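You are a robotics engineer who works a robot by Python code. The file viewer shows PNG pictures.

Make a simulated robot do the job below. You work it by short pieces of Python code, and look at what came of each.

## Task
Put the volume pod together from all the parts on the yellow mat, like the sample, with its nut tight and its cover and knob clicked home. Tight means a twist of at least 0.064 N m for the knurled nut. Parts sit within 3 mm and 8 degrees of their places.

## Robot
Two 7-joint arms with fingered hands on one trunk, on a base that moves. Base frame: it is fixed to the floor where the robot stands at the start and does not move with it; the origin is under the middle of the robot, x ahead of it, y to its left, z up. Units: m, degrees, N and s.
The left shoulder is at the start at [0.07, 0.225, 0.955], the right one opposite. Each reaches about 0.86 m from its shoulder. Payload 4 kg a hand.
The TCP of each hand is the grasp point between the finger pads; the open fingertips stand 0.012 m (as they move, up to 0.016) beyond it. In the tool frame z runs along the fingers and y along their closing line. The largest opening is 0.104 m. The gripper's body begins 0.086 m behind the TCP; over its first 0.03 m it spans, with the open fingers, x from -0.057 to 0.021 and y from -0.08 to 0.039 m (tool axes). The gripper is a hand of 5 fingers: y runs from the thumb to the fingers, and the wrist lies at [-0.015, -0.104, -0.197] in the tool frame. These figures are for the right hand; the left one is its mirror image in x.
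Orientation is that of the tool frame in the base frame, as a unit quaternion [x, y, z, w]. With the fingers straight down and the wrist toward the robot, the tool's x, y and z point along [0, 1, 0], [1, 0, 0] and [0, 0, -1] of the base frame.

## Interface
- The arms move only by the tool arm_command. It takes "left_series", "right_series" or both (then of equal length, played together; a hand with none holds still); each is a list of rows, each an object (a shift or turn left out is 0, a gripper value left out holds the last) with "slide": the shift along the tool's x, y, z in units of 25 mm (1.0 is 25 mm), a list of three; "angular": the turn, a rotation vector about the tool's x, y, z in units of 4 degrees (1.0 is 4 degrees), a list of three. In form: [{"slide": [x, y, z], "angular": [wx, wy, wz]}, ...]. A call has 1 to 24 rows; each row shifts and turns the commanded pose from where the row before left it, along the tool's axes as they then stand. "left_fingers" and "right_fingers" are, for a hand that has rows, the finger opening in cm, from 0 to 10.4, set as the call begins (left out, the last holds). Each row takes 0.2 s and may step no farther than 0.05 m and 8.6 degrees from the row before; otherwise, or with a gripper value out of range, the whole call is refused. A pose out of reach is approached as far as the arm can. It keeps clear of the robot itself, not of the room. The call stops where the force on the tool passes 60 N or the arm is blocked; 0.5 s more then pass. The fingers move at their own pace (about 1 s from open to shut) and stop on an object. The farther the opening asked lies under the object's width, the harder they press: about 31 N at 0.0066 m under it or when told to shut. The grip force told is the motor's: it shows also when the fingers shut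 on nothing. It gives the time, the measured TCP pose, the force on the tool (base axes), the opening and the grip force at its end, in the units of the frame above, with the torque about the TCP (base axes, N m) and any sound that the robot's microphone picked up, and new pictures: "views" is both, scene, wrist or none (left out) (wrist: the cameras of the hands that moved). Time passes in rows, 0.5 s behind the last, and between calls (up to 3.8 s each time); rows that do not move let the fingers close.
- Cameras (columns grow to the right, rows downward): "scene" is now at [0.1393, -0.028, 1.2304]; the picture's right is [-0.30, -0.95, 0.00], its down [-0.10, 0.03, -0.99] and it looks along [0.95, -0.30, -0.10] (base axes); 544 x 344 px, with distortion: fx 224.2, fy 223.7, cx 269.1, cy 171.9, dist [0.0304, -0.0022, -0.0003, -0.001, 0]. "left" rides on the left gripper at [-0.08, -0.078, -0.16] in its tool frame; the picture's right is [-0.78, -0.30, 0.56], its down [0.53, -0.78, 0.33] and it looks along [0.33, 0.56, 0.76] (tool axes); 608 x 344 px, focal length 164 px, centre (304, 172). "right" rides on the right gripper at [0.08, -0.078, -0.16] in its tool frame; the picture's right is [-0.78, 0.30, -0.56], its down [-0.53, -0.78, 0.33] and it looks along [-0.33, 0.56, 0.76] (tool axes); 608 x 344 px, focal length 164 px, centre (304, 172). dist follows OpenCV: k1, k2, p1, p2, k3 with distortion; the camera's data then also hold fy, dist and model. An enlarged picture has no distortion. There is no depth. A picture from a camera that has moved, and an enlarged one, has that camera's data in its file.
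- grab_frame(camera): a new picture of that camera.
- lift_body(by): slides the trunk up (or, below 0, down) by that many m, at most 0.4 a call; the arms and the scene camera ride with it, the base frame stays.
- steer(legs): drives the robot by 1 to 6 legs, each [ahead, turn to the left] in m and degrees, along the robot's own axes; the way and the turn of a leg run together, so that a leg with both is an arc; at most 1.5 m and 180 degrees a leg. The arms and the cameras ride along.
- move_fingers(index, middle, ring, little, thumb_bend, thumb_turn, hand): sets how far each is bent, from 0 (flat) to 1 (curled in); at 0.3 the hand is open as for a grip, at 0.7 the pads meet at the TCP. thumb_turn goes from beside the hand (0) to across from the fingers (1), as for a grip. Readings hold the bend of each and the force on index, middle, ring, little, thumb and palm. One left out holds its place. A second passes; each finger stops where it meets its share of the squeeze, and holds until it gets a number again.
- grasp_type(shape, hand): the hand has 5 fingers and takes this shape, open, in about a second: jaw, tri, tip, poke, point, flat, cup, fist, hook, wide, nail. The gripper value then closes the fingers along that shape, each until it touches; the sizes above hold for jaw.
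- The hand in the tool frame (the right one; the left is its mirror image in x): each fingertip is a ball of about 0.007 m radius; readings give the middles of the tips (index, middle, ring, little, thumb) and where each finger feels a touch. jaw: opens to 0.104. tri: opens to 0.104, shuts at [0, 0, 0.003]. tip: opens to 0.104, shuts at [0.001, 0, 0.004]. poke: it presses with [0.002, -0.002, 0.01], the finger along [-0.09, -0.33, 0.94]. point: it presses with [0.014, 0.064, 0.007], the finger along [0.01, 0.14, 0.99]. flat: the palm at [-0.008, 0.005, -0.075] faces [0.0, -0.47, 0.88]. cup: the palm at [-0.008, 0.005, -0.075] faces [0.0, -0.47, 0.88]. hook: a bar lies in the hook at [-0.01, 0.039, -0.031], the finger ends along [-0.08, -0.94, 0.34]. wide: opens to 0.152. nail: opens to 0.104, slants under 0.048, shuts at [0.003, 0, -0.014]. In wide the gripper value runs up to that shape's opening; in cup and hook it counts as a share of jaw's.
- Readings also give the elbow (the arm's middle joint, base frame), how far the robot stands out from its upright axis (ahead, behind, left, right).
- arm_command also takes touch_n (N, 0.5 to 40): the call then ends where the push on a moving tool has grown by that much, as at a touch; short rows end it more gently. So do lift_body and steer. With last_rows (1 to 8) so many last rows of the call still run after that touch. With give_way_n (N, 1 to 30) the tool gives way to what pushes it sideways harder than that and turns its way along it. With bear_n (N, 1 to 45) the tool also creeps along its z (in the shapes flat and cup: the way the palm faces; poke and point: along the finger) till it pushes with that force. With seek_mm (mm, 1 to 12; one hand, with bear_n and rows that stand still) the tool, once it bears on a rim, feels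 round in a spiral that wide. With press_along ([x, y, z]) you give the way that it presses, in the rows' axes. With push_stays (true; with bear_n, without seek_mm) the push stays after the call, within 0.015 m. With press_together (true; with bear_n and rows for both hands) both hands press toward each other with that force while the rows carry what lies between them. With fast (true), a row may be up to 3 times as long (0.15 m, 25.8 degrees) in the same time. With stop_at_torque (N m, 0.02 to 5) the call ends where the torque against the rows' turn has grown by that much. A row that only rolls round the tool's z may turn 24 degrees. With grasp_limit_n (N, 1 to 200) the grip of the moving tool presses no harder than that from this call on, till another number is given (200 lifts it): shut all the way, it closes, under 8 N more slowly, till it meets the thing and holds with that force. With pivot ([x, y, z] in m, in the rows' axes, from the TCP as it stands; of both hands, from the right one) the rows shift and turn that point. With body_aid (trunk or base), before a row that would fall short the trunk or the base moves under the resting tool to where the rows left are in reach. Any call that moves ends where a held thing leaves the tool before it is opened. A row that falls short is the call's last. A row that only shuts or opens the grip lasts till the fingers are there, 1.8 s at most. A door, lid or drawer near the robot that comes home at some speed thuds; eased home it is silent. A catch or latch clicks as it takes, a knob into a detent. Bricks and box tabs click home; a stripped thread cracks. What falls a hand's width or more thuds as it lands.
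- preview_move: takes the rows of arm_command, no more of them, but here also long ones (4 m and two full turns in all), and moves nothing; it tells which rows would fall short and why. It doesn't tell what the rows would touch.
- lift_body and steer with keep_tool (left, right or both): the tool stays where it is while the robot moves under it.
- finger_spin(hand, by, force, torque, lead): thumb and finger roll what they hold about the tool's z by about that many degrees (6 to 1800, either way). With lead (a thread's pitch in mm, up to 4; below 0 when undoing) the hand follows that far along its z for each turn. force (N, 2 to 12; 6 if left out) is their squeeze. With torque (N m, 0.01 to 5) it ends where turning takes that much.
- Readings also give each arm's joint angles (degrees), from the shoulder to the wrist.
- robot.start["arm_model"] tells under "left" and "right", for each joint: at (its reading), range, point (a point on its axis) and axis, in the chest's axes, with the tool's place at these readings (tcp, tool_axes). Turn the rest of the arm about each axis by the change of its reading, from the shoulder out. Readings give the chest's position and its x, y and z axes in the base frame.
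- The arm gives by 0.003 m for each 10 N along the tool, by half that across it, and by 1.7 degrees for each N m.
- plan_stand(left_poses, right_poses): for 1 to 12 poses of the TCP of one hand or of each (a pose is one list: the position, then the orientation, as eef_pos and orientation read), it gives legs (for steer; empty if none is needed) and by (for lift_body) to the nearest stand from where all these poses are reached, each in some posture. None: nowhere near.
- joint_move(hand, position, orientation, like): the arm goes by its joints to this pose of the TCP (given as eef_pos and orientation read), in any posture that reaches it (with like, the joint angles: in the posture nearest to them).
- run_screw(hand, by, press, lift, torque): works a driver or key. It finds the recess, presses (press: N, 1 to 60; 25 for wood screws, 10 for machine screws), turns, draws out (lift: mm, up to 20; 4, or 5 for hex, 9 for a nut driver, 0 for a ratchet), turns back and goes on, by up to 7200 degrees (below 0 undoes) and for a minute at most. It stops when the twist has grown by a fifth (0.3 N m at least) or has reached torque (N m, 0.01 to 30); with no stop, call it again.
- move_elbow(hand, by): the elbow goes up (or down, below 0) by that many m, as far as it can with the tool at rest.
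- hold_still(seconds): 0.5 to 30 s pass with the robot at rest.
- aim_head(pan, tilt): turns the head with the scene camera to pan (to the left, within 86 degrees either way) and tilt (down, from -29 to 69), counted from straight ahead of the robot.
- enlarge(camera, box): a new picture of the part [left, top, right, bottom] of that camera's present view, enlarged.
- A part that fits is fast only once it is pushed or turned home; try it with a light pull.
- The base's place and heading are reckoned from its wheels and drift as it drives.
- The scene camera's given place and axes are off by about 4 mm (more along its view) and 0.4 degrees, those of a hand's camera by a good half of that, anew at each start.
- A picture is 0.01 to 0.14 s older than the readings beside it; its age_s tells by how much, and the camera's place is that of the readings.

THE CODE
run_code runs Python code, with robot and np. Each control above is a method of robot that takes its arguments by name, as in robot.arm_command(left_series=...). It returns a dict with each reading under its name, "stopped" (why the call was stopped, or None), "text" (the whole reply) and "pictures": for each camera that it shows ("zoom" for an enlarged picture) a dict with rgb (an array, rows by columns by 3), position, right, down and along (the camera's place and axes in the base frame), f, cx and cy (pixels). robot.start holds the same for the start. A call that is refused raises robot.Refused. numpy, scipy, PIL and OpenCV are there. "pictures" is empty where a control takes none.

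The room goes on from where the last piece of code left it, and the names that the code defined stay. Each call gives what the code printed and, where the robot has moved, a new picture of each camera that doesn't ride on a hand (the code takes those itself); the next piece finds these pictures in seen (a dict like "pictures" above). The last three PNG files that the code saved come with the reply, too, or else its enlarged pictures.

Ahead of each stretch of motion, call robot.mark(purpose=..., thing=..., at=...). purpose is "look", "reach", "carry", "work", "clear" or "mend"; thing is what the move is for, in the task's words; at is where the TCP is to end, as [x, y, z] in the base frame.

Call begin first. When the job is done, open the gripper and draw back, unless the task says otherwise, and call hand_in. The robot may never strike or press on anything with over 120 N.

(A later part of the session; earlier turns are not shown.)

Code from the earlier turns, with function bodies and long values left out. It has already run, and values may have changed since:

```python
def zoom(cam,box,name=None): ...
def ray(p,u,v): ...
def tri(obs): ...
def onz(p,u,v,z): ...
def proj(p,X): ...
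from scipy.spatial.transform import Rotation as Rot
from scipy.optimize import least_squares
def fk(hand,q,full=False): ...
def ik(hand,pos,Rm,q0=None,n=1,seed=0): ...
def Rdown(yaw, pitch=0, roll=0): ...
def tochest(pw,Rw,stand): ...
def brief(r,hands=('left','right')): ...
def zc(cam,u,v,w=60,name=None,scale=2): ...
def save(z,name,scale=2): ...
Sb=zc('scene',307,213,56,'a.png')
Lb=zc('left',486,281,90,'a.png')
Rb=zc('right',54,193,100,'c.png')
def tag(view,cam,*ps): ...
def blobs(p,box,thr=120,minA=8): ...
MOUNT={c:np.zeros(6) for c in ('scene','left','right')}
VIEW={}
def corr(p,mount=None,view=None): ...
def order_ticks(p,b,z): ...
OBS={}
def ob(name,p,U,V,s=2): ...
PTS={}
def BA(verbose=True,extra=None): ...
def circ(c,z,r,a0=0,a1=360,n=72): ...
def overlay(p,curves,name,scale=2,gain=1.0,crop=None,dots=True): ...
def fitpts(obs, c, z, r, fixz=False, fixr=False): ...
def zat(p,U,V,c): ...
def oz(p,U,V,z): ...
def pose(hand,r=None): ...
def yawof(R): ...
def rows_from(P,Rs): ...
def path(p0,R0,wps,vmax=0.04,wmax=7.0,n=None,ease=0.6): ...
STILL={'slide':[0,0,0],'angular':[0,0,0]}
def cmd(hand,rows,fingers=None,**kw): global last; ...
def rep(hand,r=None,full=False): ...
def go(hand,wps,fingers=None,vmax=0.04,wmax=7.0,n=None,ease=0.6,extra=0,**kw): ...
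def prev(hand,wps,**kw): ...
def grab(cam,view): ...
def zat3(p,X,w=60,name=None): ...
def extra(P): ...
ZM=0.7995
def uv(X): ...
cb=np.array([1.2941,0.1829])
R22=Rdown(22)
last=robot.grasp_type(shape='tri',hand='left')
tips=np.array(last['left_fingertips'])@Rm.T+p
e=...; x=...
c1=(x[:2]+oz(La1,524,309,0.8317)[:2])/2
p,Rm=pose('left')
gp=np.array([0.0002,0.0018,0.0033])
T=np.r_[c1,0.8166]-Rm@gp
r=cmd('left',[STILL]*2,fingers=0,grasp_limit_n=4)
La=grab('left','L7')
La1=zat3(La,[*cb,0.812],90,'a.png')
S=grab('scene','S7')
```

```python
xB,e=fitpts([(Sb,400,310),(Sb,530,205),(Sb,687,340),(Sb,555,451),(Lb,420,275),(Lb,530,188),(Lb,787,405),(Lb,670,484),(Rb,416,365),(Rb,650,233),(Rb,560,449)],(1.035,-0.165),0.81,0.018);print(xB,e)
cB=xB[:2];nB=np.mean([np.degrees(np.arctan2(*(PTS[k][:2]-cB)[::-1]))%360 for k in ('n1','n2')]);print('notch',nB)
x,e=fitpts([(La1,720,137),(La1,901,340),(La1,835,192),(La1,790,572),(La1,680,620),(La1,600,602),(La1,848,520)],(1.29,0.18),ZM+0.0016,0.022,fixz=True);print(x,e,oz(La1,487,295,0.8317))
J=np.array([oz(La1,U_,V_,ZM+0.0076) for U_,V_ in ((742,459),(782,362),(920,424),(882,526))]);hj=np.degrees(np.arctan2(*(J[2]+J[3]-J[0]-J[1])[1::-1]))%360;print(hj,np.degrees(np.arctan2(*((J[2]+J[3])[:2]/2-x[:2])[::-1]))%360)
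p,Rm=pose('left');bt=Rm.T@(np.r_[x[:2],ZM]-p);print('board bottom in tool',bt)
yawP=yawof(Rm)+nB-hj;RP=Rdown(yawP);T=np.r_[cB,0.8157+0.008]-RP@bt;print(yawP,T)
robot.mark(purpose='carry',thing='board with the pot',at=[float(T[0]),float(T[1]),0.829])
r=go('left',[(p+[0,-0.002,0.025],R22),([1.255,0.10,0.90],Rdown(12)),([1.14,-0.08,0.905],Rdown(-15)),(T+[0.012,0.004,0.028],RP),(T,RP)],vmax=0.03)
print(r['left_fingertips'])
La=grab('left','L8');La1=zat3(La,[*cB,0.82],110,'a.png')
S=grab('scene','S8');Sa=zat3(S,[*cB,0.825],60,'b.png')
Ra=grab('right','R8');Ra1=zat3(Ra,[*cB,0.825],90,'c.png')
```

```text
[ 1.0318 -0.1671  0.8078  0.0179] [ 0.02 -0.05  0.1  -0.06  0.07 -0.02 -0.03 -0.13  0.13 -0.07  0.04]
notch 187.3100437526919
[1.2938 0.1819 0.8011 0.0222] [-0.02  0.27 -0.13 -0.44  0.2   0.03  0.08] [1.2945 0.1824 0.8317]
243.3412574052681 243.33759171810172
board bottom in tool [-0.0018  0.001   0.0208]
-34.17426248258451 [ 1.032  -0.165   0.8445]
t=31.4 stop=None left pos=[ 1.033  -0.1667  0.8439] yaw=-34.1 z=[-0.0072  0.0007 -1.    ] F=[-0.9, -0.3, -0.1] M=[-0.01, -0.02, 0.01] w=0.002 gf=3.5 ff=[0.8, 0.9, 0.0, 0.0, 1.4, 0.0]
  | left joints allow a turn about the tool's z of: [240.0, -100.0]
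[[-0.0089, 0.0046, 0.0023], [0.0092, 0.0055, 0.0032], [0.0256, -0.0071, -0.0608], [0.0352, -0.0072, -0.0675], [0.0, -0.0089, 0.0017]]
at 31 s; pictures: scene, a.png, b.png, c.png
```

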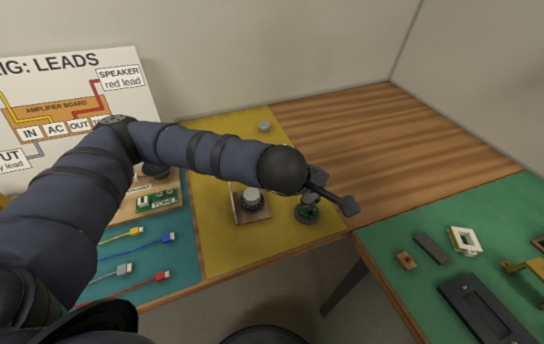

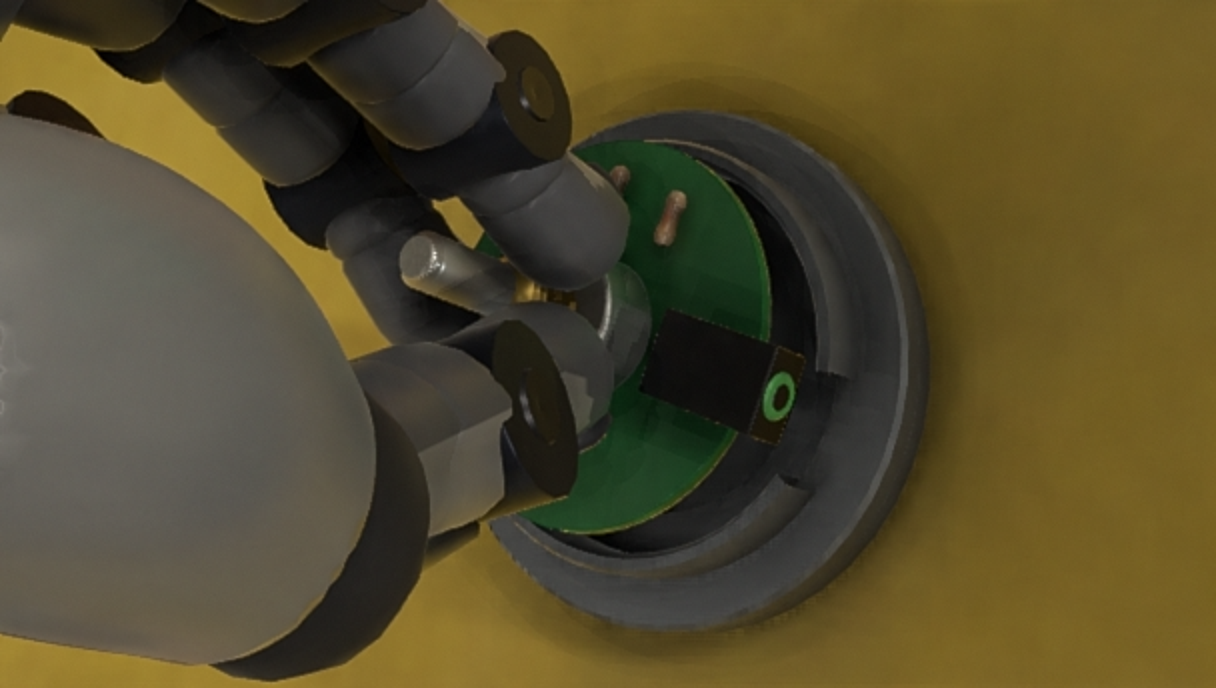

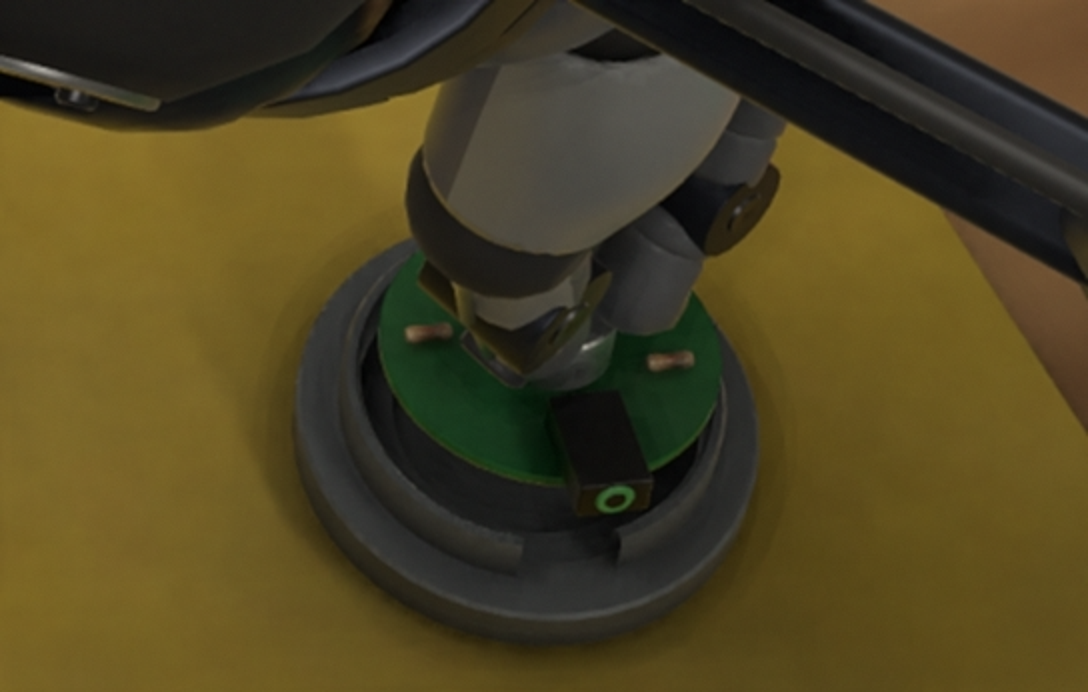

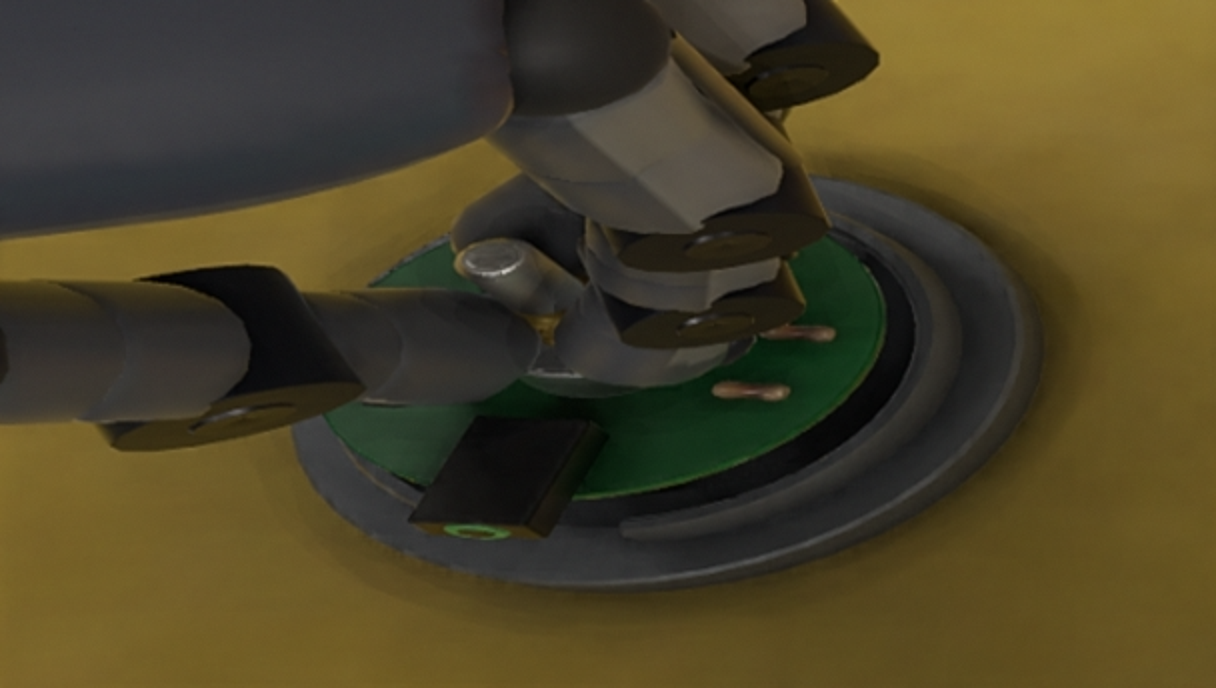

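```python
ob('n1',Sa,522,537);ob('n1',La1,778,477);ob('n2',Sa,616,529);ob('n2',La1,819,374);ob('n2',Ra1,621,523)
ob('h_sh',La1,421,258);ob('h_sh',Ra1,492,259)
ob('h_jk',La1,779,396);ob('h_jk',Sa,615,499);ob('h_jk',Ra1,477,532)
ob('h_rB',La1,670,218);ob('h_rB',Sa,671,360);ob('h_rB',Ra1,751,391)
ob('h_j1',La1,666,310);ob('h_j1',Sa,620,390);ob('h_j1',Ra1,590,420)
ob('h_j2',La1,778,346);ob('h_j2',Sa,652,476);ob('h_j2',Ra1,526,525)
BA(extra=extra)
def fitcyl(items,c0,free_tilt=True,w_tilt=1e-3):
    # items: (p,U,V,h,r) points on circles of radius r at height h along the part's axis; r=0: a point on the axis
    rs=[(ray(corr(p),U_/2,V_/2),h,r) for p,U_,V_,h,r in items]
    def f(x):
        n=np.array([x[3],x[4],1.]);n/=np.linalg.norm(n);out=[]
        for (o,d),h,r in rs:
            c=x[:3]+n*h;X=o+d*((c-o)@n)/(d@n)
            out+= list((X-c)[:2]) if r==0 else [np.linalg.norm(X-c)-r]
        return out+[x[3]*(w_tilt if free_tilt else 10),x[4]*(w_tilt if free_tilt else 10)]
    s=least_squares(f,np.r_[c0,0,0],x_scale=[1e-3]*3+[1e-2]*2);return s.x,np.round(s.fun[:-2]*1000,2)
edge=[(La1,640,140),(La1,720,180),(La1,768,290),(La1,690,493),(La1,590,533),(La1,530,521),(Sa,379,335),(Sa,410,420),(Sa,480,467),(Sa,550,483),(Sa,690,441),(Sa,721,365),(Sa,410,259),(Ra1,883,310),(Ra1,850,255),(Ra1,800,425),(Ra1,650,486),(Ra1,370,462),(Ra1,330,420),(Ra1,400,263)]
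x,e=fitcyl([(*t,0.0016,0.0222) for t in edge]+[(La1,421,258,0.0322,0),(Ra1,492,259,0.0322,0)],[*cB,0.823]);print('board',x,e)
fl=[(La1,690,110),(La1,830,160),(La1,911,370),(La1,830,560),(La1,660,629),(Sa,300,400),(Sa,380,560),(Sa,550,617),(Sa,700,565),(Sa,758,430),(Sa,340,285),(Ra1,1025,340),(Ra1,900,195),(Ra1,620,583),(Ra1,300,455),(Ra1,900,505)]
print('flange',*fitpts(fl,cB,0.809,0.031))
ro=[(La1,805,240),(La1,829,350),(La1,740,535),(La1,620,567),(Sa,352,370),(Sa,400,490),(Sa,500,540),(Sa,680,505),(Sa,725,420),(Ra1,930,330),(Ra1,800,468),(Ra1,650,530)]
print('rim',*fitpts(ro,cB,0.8157,0.025))
```

```text
cost 23.646070364604682
scene [ 3.6639  2.6938 -3.5923] [-0.4467  0.3358  0.3899]
left [ 1.3896 -2.2014  0.52  ] [-0.1591 -0.0961  0.0247]
right [ 0.7724  1.1933 -0.2411] [-0.0127 -0.0654 -0.2444]
L1 [-0.09  0.14  0.02] [-0.04 -0.03  0.01]
L2 [ 0.26 -0.24  0.02] [ 0.02  0.03 -0.  ]
L8 [-0.09  0.02 -0.02] [ 0.   -0.01 -0.  ]
R1 [ 0.04  0.01 -0.03] [ 0.   -0.01 -0.01]
R8 [-0.01  0.04  0.02] [-0.  0. -0.]
S1 [ 0.01  0.01 -0.01] [-0.    0.    0.01]
S8 [ 0.02  0.01 -0.03] [-0.01  0.   -0.  ]
ct0 [1.2049 0.0176 0.8109] [('S1', 0.03), ('L1', 0.01)]
ct3 [1.2148 0.0475 0.8108] [('S1', 0.03), ('L1', 0.01)]
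ct5 [1.1981 0.062  0.8109] [('S1', 0.06), ('L1', 0.02)]
ct7 [1.1766 0.0569 0.8109] [('S1', 0.04), ('L1', 0.01)]
ct10 [1.1715 0.0257 0.8109] [('S1', 0.05), ('L1', 0.02)]
matFR [ 0.997  -0.2615  0.7982] [('S1', 0.39), ('L1', 0.57), ('R1', 0.4)]
green [ 0.9907 -0.2764  0.7989] [('S1', 0.11), ('L1', 0.91), ('R1', 0.55)]
matBR [ 1.5193 -0.0453  0.7983] [('S1', 0.11), ('L1', 0.05), ('R1', 0.15), ('L2', 0.01)]
stud [ 1.497  -0.0374  0.7984] [('S1', 0.19), ('L1', 0.26), ('R1', 0.15), ('L2', 0.03)]
plate1 [ 1.1074 -0.0567  0.8063] [('S1', 0.22), ('L1', 0.27)]
plate2 [ 1.0161 -0.0833  0.8063] [('S1', 0.32), ('L1', 0.4)]
card1 [1.0833 0.0274 0.8847] [('S1', 0.04), ('L1', 0.05)]
n1 [ 1.0082 -0.1643  0.8153] [('S1', 0.02), ('L1', 0.45), ('R1', 0.39), ('S8', 0.06), ('L8', 0.05)]
n2 [ 1.0097 -0.1764  0.8151] [('S1', 0.15), ('L1', 0.17), ('R1', 0.32), ('S8', 0.27), ('L8', 0.17), ('R8', 0.19)]
st0 [ 1.0389 -0.0534  0.8282] [('S1', 0.05), ('L1', 0.07)]
st1 [ 1.0306 -0.0457  0.8284] [('S1', 0.06), ('L1', 0.08)]
shaft0 [1.3717 0.1551 0.8317] [('S1', 0.13), ('L2', 0.05)]
nut0 [1.2602 0.0871 0.8077] [('S1', 0.04), ('L2', 0.01)]
rA [1.3575 0.163  0.8023] [('S1', 0.07), ('L2', 0.04)]
rB [1.3834 0.1452 0.8025] [('S1', 0.02), ('L2', 0.01)]
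jk [1.3631 0.1286 0.8042] [('S1', 0.03), ('L2', 0.01)]
tipI [1.3644 0.1601 0.879 ] [('S1', 0.38), ('L2', 0.14)]
tipT [1.3382 0.1293 0.8796] [('S1', 0.18), ('L2', 0.07)]
h_sh [ 1.0353 -0.1685  0.8557] [('L8', 0.06), ('R8', 0.17)]
h_jk [ 1.0046 -0.1737  0.8322] [('L8', 0.1), ('S8', 0.18), ('R8', 0.1)]
h_rB [ 1.0284 -0.1835  0.8272] [('L8', 0.04), ('S8', 0.08), ('R8', 0.04)]
h_j1 [ 1.0204 -0.1752  0.8326] [('L8', 0.11), ('S8', 0.38), ('R8', 0.18)]
h_j2 [ 1.0061 -0.1781  0.8348] [('L8', 0.1), ('S8', 0.28), ('R8', 0.05)]
board [ 1.0312 -0.168   0.8229  0.1284 -0.0008] [ 0.64  0.28  0.27  0.3  -0.05  0.04  0.    0.81  0.56  0.21  0.26  0.33
  0.23  0.26 -0.02 -0.33 -0.11  0.04 -0.22  0.62  0.71 -0.35  0.25  0.05]
flange [ 1.0318 -0.1675  0.8075  0.031 ] [ 0.02  0.48  0.31  0.26  0.01 -0.34  0.28 -0.34 -0.41 -0.17  0.2  -0.14
 -0.03 -0.22 -0.03  0.1 ]
rim [ 1.031  -0.1674  0.8164  0.0247] [ 0.04 -0.08  0.12 -0.45 -0.36  0.73  0.03  0.25  0.38  0.51 -1.47  0.31]
at 31 s; pictures: none, as the robot has not moved
```

```python
cB=np.array([1.0317,-0.1674]);ZL=0.8077;ZR=0.8153
def alignR(n):
    n=np.array(n,float);n/=np.linalg.norm(n);ax=np.cross(n,[0,0,1.]);s=np.linalg.norm(ax)
    return Rot.from_rotvec(ax/s*np.arcsin(s)).as_matrix() if s>1e-9 else np.eye(3)
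def Rz(a): return Rot.from_euler('z',a,degrees=True).as_matrix()
p,Rm=pose('left');Q=alignR([x[3],x[4],1]);jd=Q@(PTS['h_jk']-x[:3]);hj=np.degrees(np.arctan2(jd[1],jd[0]))%360;print(jd,hj)
Q=Rz(nB-hj)@Q;bt=Rm.T@(x[:3]-p);RP=Q@Rm;T=np.r_[cB,ZR+0.002]-RP@bt;print(T,p)
r=go('left',[(T,RP)],n=3);print(r['left_fingertips'])
La=grab('left','L9');La1=zat3(La,[*cB,0.82],110,'a.png')
S=grab('scene','S9');Sa=zat3(S,[*cB,0.82],60,'b.png')
Ra=grab('right','R9');Ra1=zat3(Ra,[*cB,0.82],90,'c.png')
```

```text
[-0.0275 -0.0056  0.0058] 191.5163341002631
[ 1.031  -0.166   0.8383] [ 1.033  -0.1667  0.8439]
t=32.5 stop=None left pos=[ 1.031  -0.1643  0.8406] yaw=-38.5 z=[ 0.1232 -0.0069 -0.9924] F=[-0.5, 0.0, 0.2] M=[0.0, 0.01, 0.0] w=0.002 gf=2.7 ff=[0.9, 1.0, 0.0, 0.0, 1.5, 0.0]
  | left joints allow a turn about the tool's z of: [240.0, -90.0]
[[-0.0089, 0.0046, 0.0023], [0.0092, 0.0055, 0.0032], [0.0256, -0.0071, -0.0608], [0.0352, -0.0072, -0.0675], [0.0, -0.0089, 0.0017]]
at 32 s; pictures: scene, a.png, b.png, c.png
```

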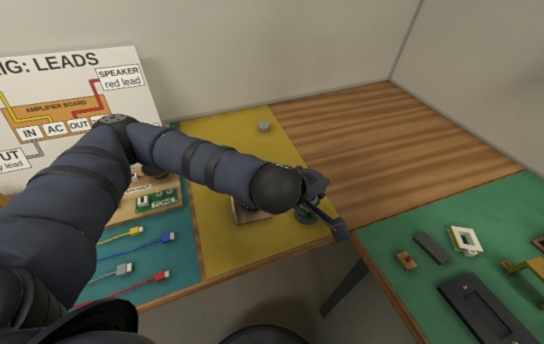

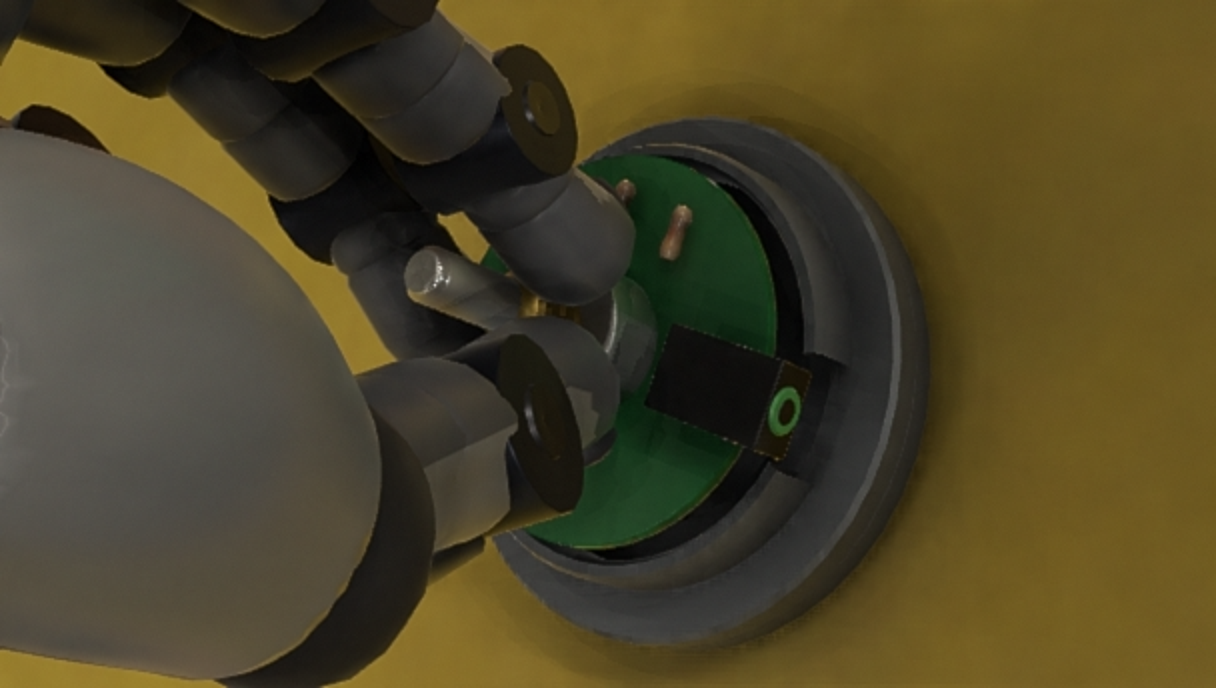

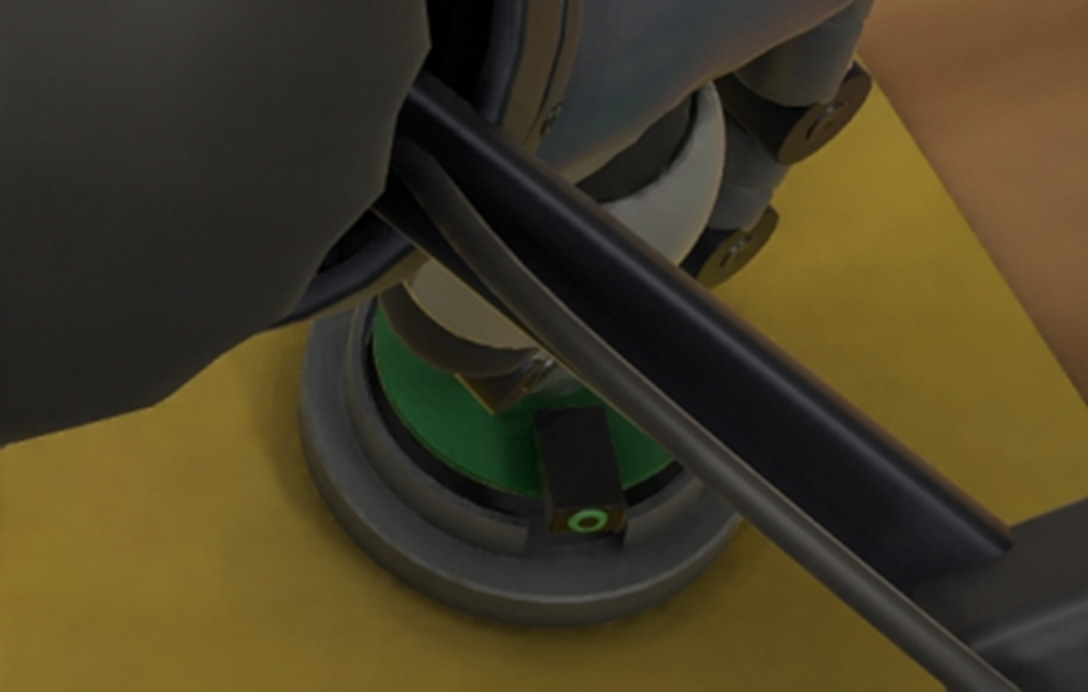

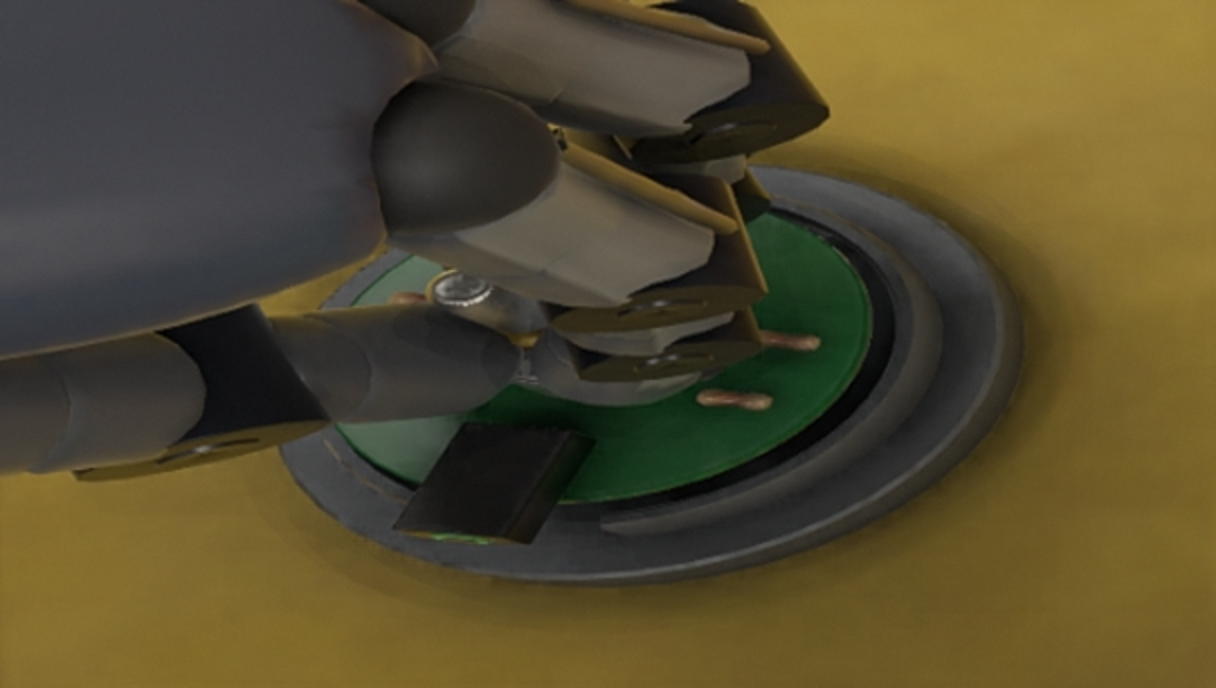

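```python
def dropobs(prefix):
    for k in [k for k in OBS if k.startswith(prefix)]: del OBS[k]
ob('n1',Sa,528,520);ob('n1',La1,775,468);ob('n2',La1,803,352);ob('n2',Ra1,601,519)
ob('i_sh',La1,426,271);ob('i_sh',Ra1,461,287)
ob('i_jk',La1,785,411);ob('i_jk',Sa,587,520)
ob('i_rB',La1,675,232);ob('i_rB',Ra1,734,400)
ob('i_j1',La1,672,324);ob('i_j1',Sa,604,406);ob('i_j1',Ra1,574,428)
ob('i_j2',La1,785,361);ob('i_j2',Sa,626,503);ob('i_j2',Ra1,501,536)
BA(False,extra);print({k:PTS[k] for k in PTS if k.startswith('i_') or k in('n1','n2')},{k:np.round(VIEW[k][:3]*1000,2) for k in ('L9','S9','R9')})
edge=[(La1,640,155),(La1,725,192),(La1,775,305),(La1,695,507),(La1,592,548),(La1,535,539),(Sa,372,345),(Sa,400,420),(Sa,470,475),(Sa,530,493),(Sa,660,470),(Ra1,870,315),(Ra1,830,243),(Ra1,790,437),(Ra1,640,493),(Ra1,380,467),(Ra1,340,430),(Ra1,380,279)]
x,e=fitcyl([(*t,0.0016,0.0222) for t in edge]+[(La1,426,271,0.0322,0),(Ra1,461,287,0.0322,0)],[*cB,0.82]);print('board',x,e)
jd=PTS['i_jk']-x[:3];print(np.degrees(np.arctan2(jd[1],jd[0]))%360,np.mean([np.degrees(np.arctan2(*(PTS[k][:2]-cB)[::-1]))%360 for k in ('n1','n2')]))
ov=[circ(cB,ZR,0.0234),circ(cB,ZR,0.025),circ(cB,0.8077,0.031),circ(x[:2],x[2]+0.0016,0.0222)]
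overlay(La1,ov,'a.png',gain=1.6);overlay(Ra1,ov,'b.png',gain=1.6);
```

```text
{'n1': array([ 1.0083, -0.1643,  0.8155]), 'n2': array([ 1.0099, -0.1766,  0.8157]), 'i_sh': array([ 1.0318, -0.1676,  0.8513]), 'i_jk': array([ 1.0045, -0.1706,  0.8234]), 'i_rB': array([ 1.0276, -0.1823,  0.8223]), 'i_j1': array([ 1.0197, -0.1733,  0.8263]), 'i_j2': array([ 1.0048, -0.1751,  0.8269])} {'L9': array([ 0.16,  0.06, -0.06]), 'S9': array([ 0.  , -0.02, -0.01]), 'R9': array([-0.01, -0.02,  0.04])}
board [ 1.0317 -0.1672  0.8182  0.0157 -0.0022] [ 0.46  0.06  0.14  0.13 -0.03  0.5   0.41  0.51  0.16 -0.06  0.3   0.2
  0.39  0.45  0.06  0.03 -0.14  0.18  0.5  -0.26 -0.13  0.31]
186.94866017139876 187.64615057900363
at 32 s; pictures: a.png, b.png
```

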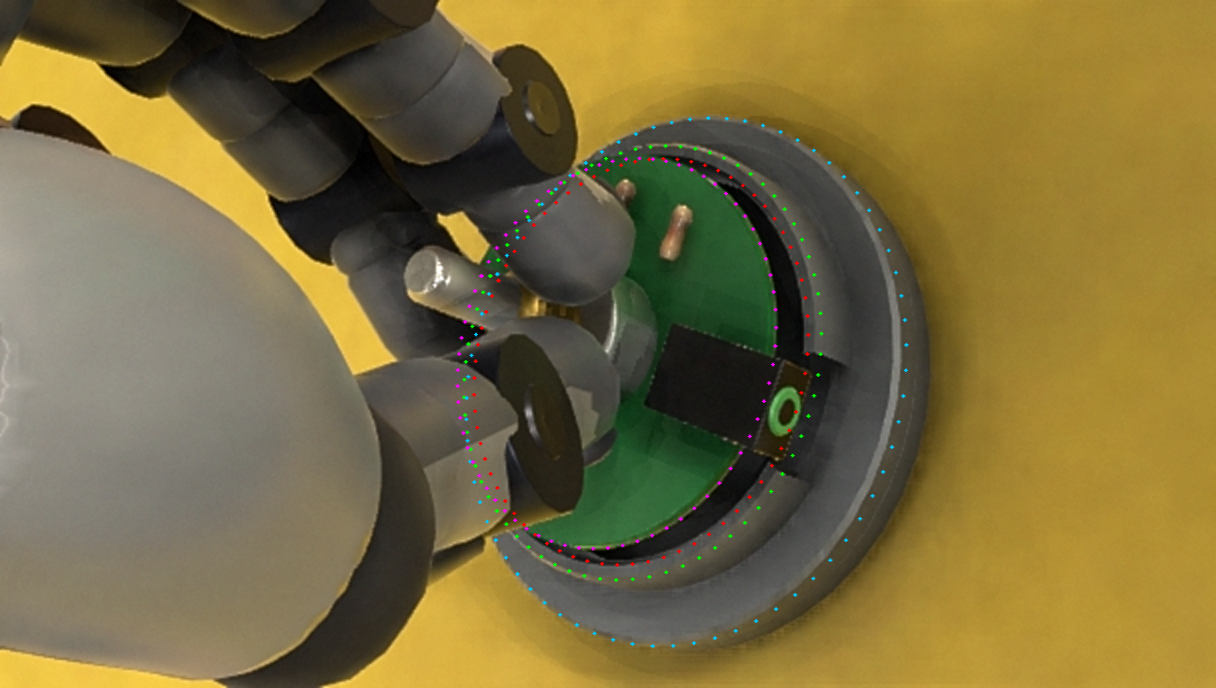

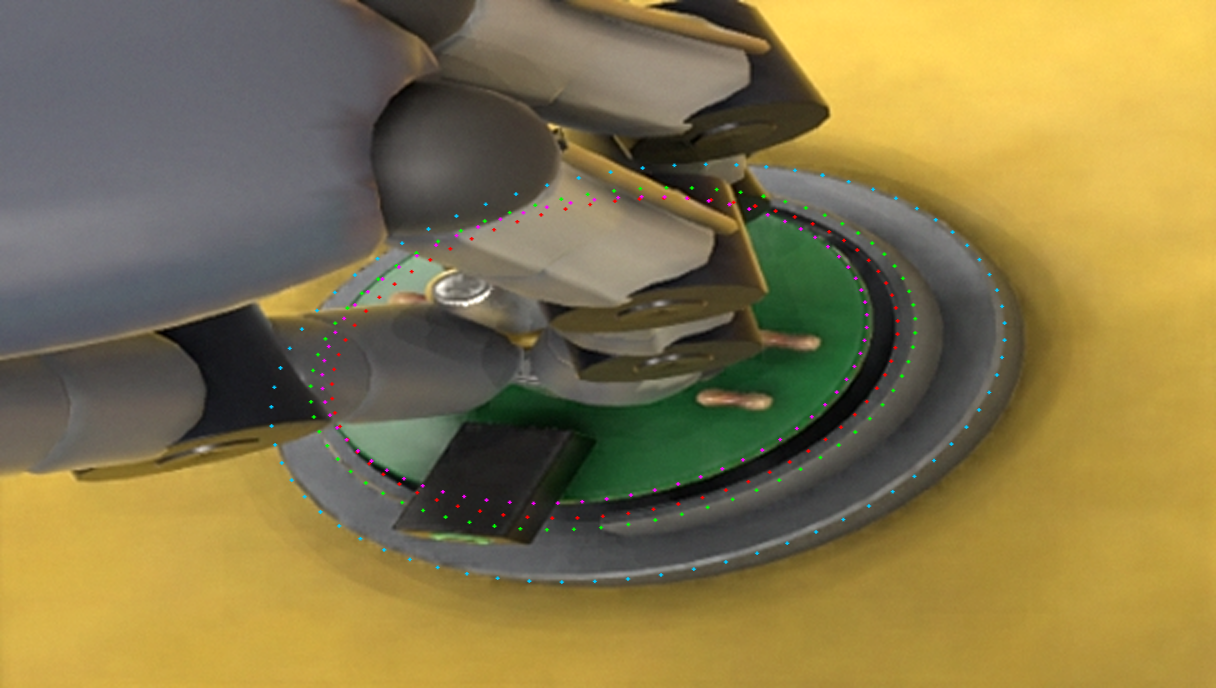

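```python
p,Rm=pose('left')
r=go('left',[(p+[0,-0.0002,-0.0125],Rm)],n=5,ease=0.3,touch_n=2.5);print(r['left_fingertips'])
La=grab('left','L10');La1=zat3(La,[*cB,0.815],110,'a.png')
Ra=grab('right','R10');Ra1=zat3(Ra,[*cB,0.815],90,'c.png')
```

```text
t=33.7 stop=None left pos=[ 1.031  -0.1641  0.8282] yaw=-38.7 z=[ 0.1239 -0.0089 -0.9922] F=[-0.2, -0.1, 0.3] M=[0.02, -0.02, 0.03] w=0.002 gf=3.0 ff=[1.2, 0.7, 0.0, 0.1, 1.6, 0.0]
  | left joints allow a turn about the tool's z of: [240.0, -90.0]
[[-0.0089, 0.0055, 0.0039], [0.0092, 0.0055, 0.0032], [0.0256, -0.0071, -0.0608], [0.0352, -0.0072, -0.0675], [0.0, -0.0089, 0.0017]]
at 34 s; pictures: scene, a.png, c.png
```

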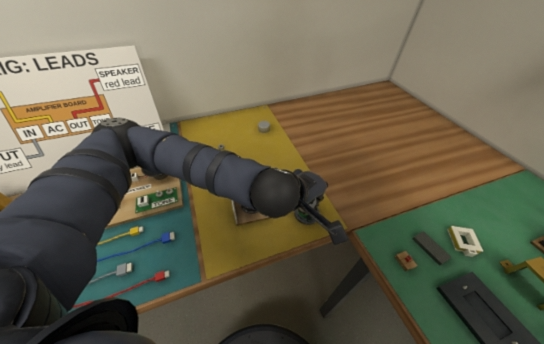

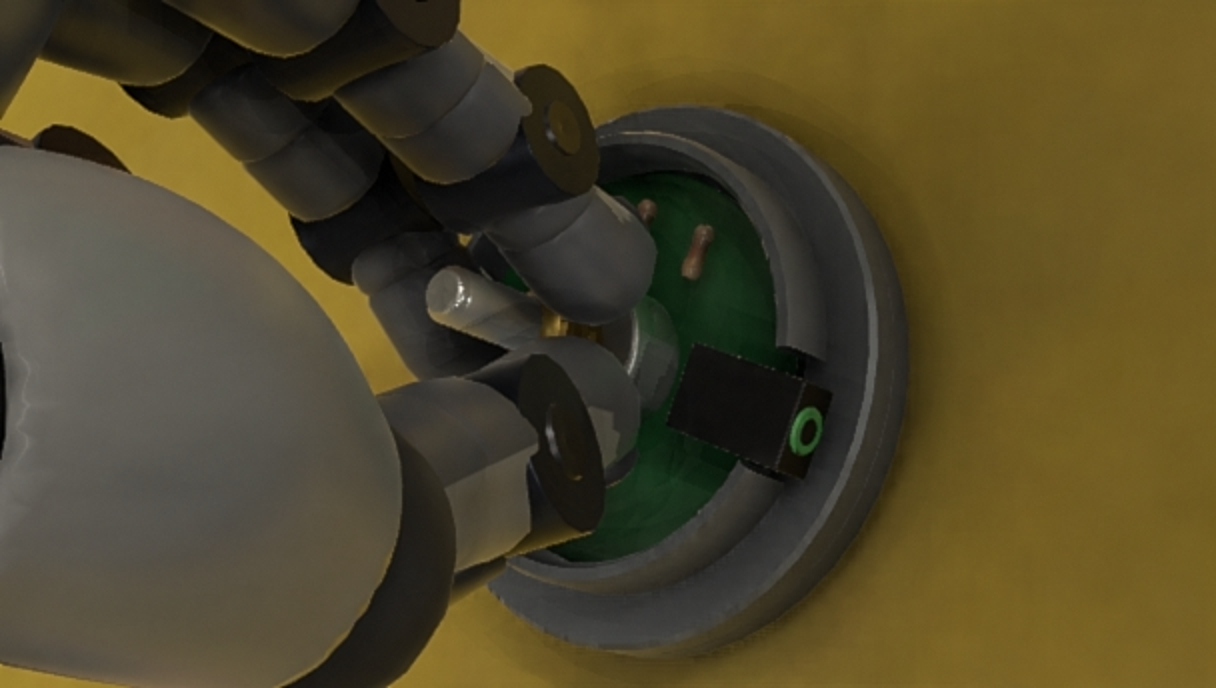

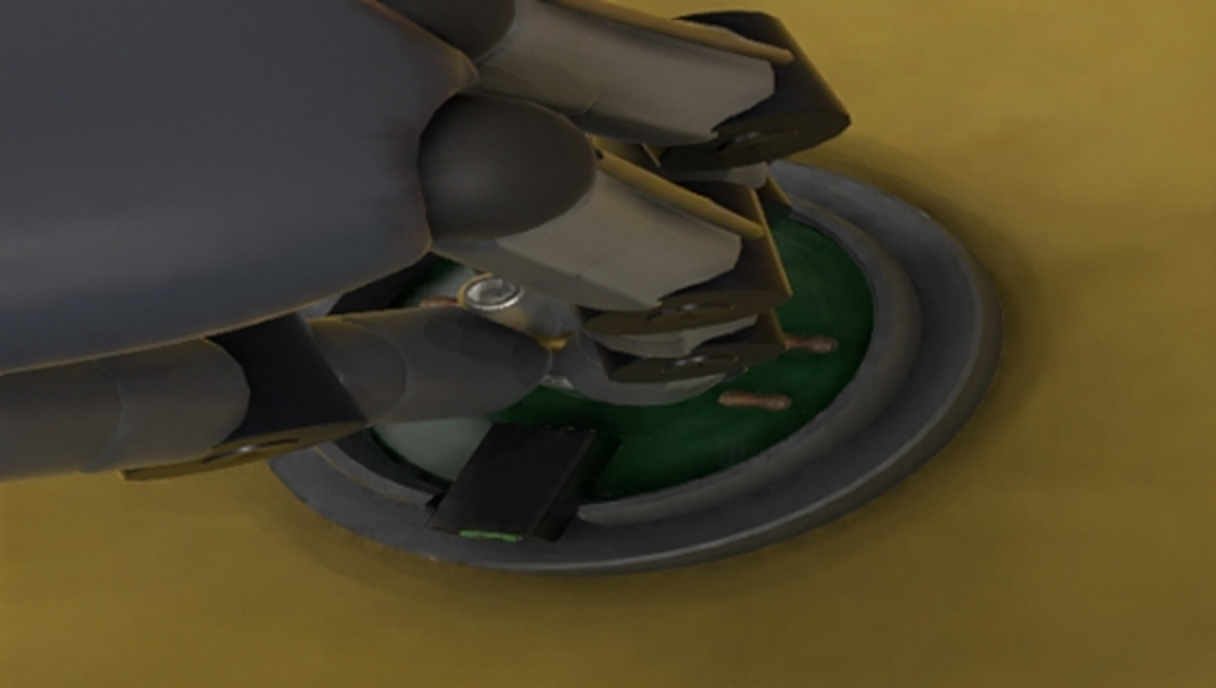

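```python
ob('n1',La1,738,459);ob('n2',La1,776,346);ob('n2',Ra1,579,507)
ob('k_sh',La1,447,291);ob('k_sh',Ra1,492,292)
ob('k_rB',La1,697,251);ob('k_rB',Ra1,755,400)
ob('k_j1',La1,694,344);ob('k_j1',Ra1,597,430)
ob('k_j2',La1,805,380);ob('k_j2',Ra1,531,533)
BA(False,extra);print({k:PTS[k] for k in PTS if k.startswith('k_') or k in('n1','n2')},{k:np.round(VIEW[k][:3]*1000,2) for k in ('L10','R10')})
```

```text
{'n1': array([ 1.0084, -0.1642,  0.8159]), 'n2': array([ 1.01  , -0.1764,  0.8159]), 'k_sh': array([ 1.0325, -0.1668,  0.8401]), 'k_rB': array([ 1.0282, -0.1817,  0.811 ]), 'k_j1': array([ 1.0202, -0.1725,  0.8151]), 'k_j2': array([ 1.0055, -0.1744,  0.8155])} {'L10': array([ 0.5 , -0.16, -0.05]), 'R10': array([0.01, 0.03, 0.01])}
at 34 s; pictures: none, as the robot has not moved
```

```python
p,Rm=pose('left')
robot.mark(purpose='clear',thing='board with the pot',at=[float(p[0]),float(p[1]),0.865])
rows,_,_=path(p,Rm,[(p+[0,0,0.038],Rm)],vmax=0.014)
r=cmd('left',[STILL]+rows,fingers=1.6,grasp_limit_n=12);rep('left')
cC=np.array([1.1921,0.0385]);R40=Rdown(40)
robot.mark(purpose='reach',thing='cover',at=[1.192,0.0385,0.812])
r=go('left',[([1.085,-0.125,0.905],Rdown(-18)),([1.175,0.0,0.895],Rdown(30)),([*cC,0.84],R40)],fingers=7.6,vmax=0.035);print(r['left_fingertips'])
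La=grab('left','L11');La1=zat3(La,[*cC,0.812],130,'a.png')
S=grab('scene','S11');Sa=zat3(S,[*cB,0.82],50,'b.png')
Ra=grab('right','R11');Ra1=zat3(Ra,[*cB,0.82],80,'c.png')
```

```text
t=35.6 stop=None left pos=[ 1.0307 -0.1659  0.8653] yaw=-38.6 z=[ 0.123  -0.007  -0.9924] F=[0.1, -0.7, -0.6] M=[0.0, -0.02, -0.02] w=0.0164 gf=0.1 ff=[0.0, 0.0, 0.0, 0.0, 0.0, 0.0]
  | left joints allow a turn about the tool's z of: [240.0, -90.0]
t=38.9 stop=None left pos=[1.194  0.0388 0.8397] yaw=40.1 z=[-0.0045 -0.0001 -1.    ] F=[0.4, -0.4, 0.6] M=[0.0, 0.0, -0.01] w=0.0754 gf=0.1 ff=[0.0, 0.1, 0.0, 0.0, 0.0, 0.1]
  | left joints allow a turn about the tool's z of: [260.0, -70.0]
[[-0.009, 0.045, 0.0043], [0.0086, 0.0445, 0.0041], [0.0251, -0.0062, -0.0547], [0.0368, -0.008, -0.0621], [0.0004, -0.0456, 0.0032]]
at 39 s; pictures: scene, a.png, b.png, c.png
```

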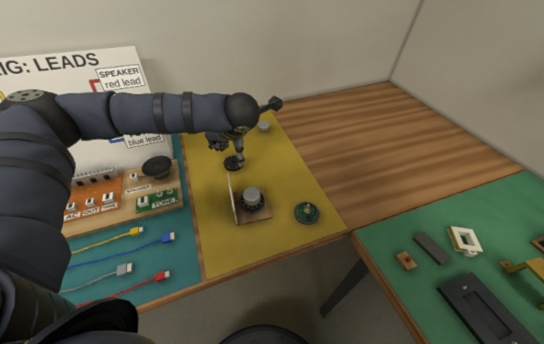

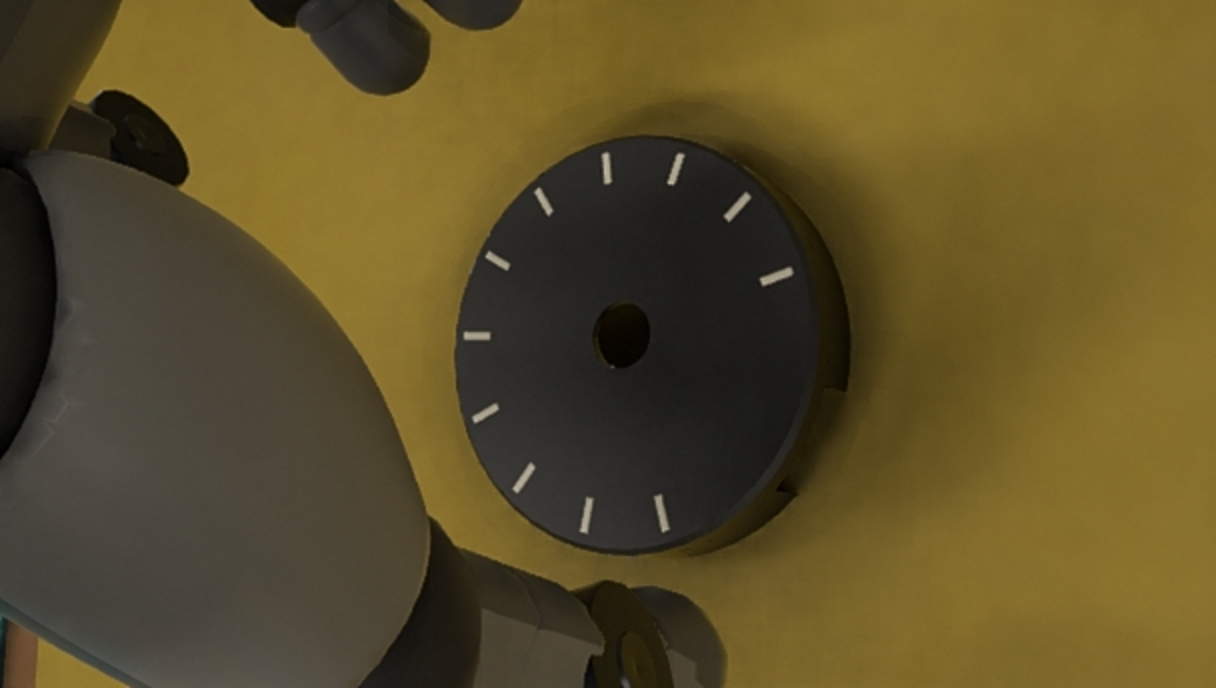

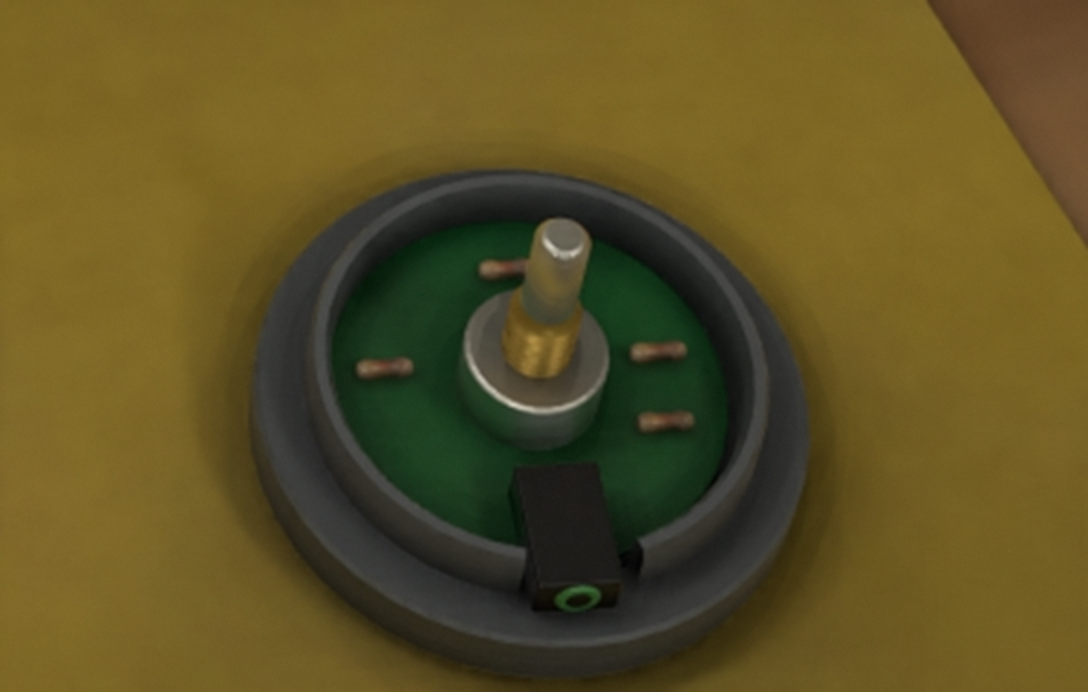

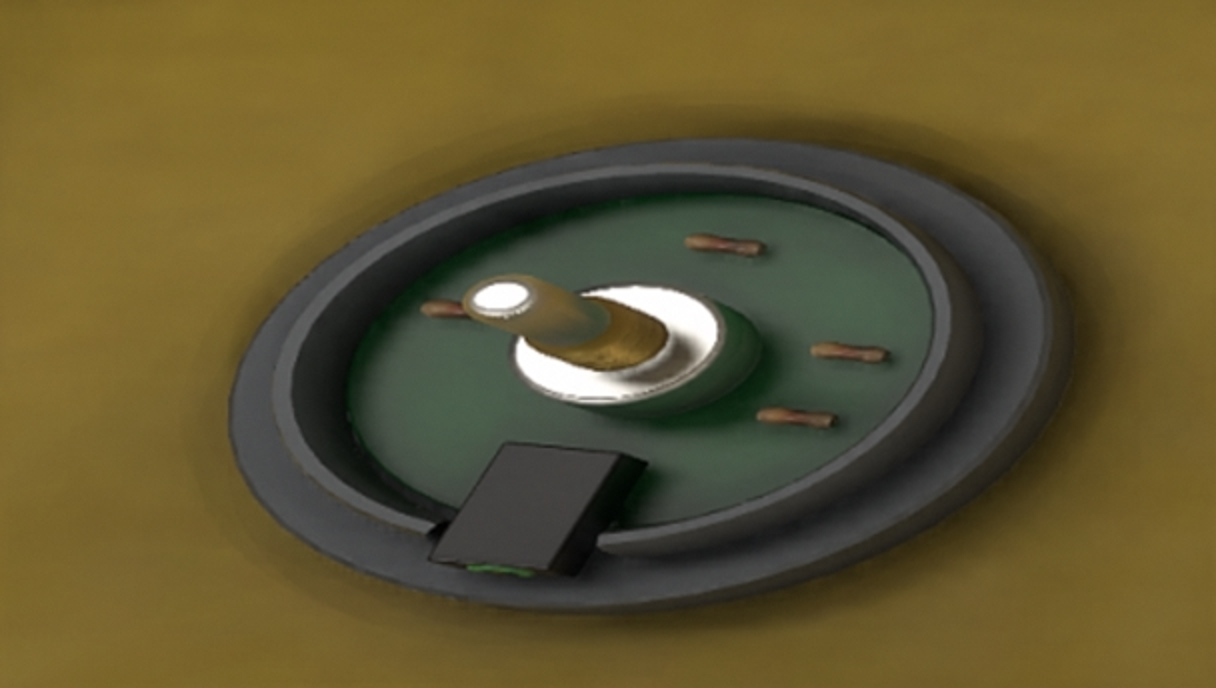

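```python
tK,c,rad,a=order_ticks(corr(La1),blobs(La1,(228,70,402,272),120),0.811);print(c,rad,a)
for i in (0,3,5,7,10): ob(f'ct{i}',La1,*tK[i],1)
ob('b_sh',Sa,564,236);ob('b_sh',Ra1,500,296)
ob('b_rB',Sa,666,421);ob('b_rB',Ra1,797,417);ob('b_rC',Sa,658,351);ob('b_rC',Ra1,850,352)
ob('b_j1',Sa,598,464);ob('b_j1',Ra1,620,453);ob('b_j2',Sa,621,578);ob('b_j2',Ra1,548,569)
ob('b_j3',Sa,518,466);ob('b_j3',Ra1,503,442);ob('b_j4',Sa,538,582);ob('b_j4',Ra1,430,560)
ob('n2',Sa,636,541);ob('n2',Ra1,598,535);ob('n1',Ra1,438,522)
BA(False,extra);print({k:PTS[k] for k in PTS if k.startswith(('b_','ct')) or k in('n1','n2','matFR')},{k:np.round(VIEW[k][:3]*1000,2) for k in ('L11','R11','S11')},MOUNT)
tK,cC,rad,a=order_ticks(corr(La1),tK,PTS['ct0'][2]);hC=(np.unwrap(a,period=360).mean()+180)%360;print(cC,rad,hC)
p,Rm=pose('left');print(Rm.T@(np.r_[cC,0.8075]-p))
A=np.array([La['right'],La['down'],La['along']]).T;print(Rm.T@(La['position']-p))
```

```text
[1.1937 0.0374] 0.02436016846001021 [301.5153 328.4629 355.3937  22.3027  49.2657  76.2767 103.2977 130.3118
 157.2982 184.2529 211.2907]
{'ct0': array([1.2057, 0.0178, 0.8109]), 'ct3': array([1.2156, 0.0477, 0.8109]), 'ct5': array([1.1988, 0.0622, 0.8109]), 'ct7': array([1.1773, 0.0571, 0.8109]), 'ct10': array([1.1723, 0.0259, 0.8109]), 'matFR': array([ 0.9979, -0.261 ,  0.799 ]), 'n1': array([ 1.0091, -0.1639,  0.8157]), 'n2': array([ 1.0106, -0.1761,  0.8159]), 'b_sh': array([ 1.0329, -0.1667,  0.8407]), 'b_rB': array([ 1.0286, -0.1816,  0.8113]), 'b_rC': array([ 1.0377, -0.1815,  0.8111]), 'b_j1': array([ 1.0202, -0.1727,  0.8157]), 'b_j2': array([ 1.006 , -0.1743,  0.8156]), 'b_j3': array([ 1.0192, -0.1639,  0.8161]), 'b_j4': array([ 1.005 , -0.1654,  0.8155])} {'L11': array([-0.28,  0.25,  0.01]), 'R11': array([-0.01,  0.01, -0.01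]), 'S11': array([ 0.03,  0.03, -0.03])} {'scene': array([ 0.0025,  0.0023, -0.0028, -0.0072,  0.0074,  0.0049]), 'left': array([ 0.0006, -0.002 ,  0.0008, -0.002 , -0.0008, -0.0004]), 'right': array([ 0.0001,  0.0009,  0.0005,  0.0003, -0.0018, -0.0034])}
[1.1931 0.0385] 0.02436323036203145 256.364924705068
[ 0.0003 -0.0008  0.0322]
[-0.0807 -0.0779 -0.1603]
at 39 s; pictures: none, as the robot has not moved
```

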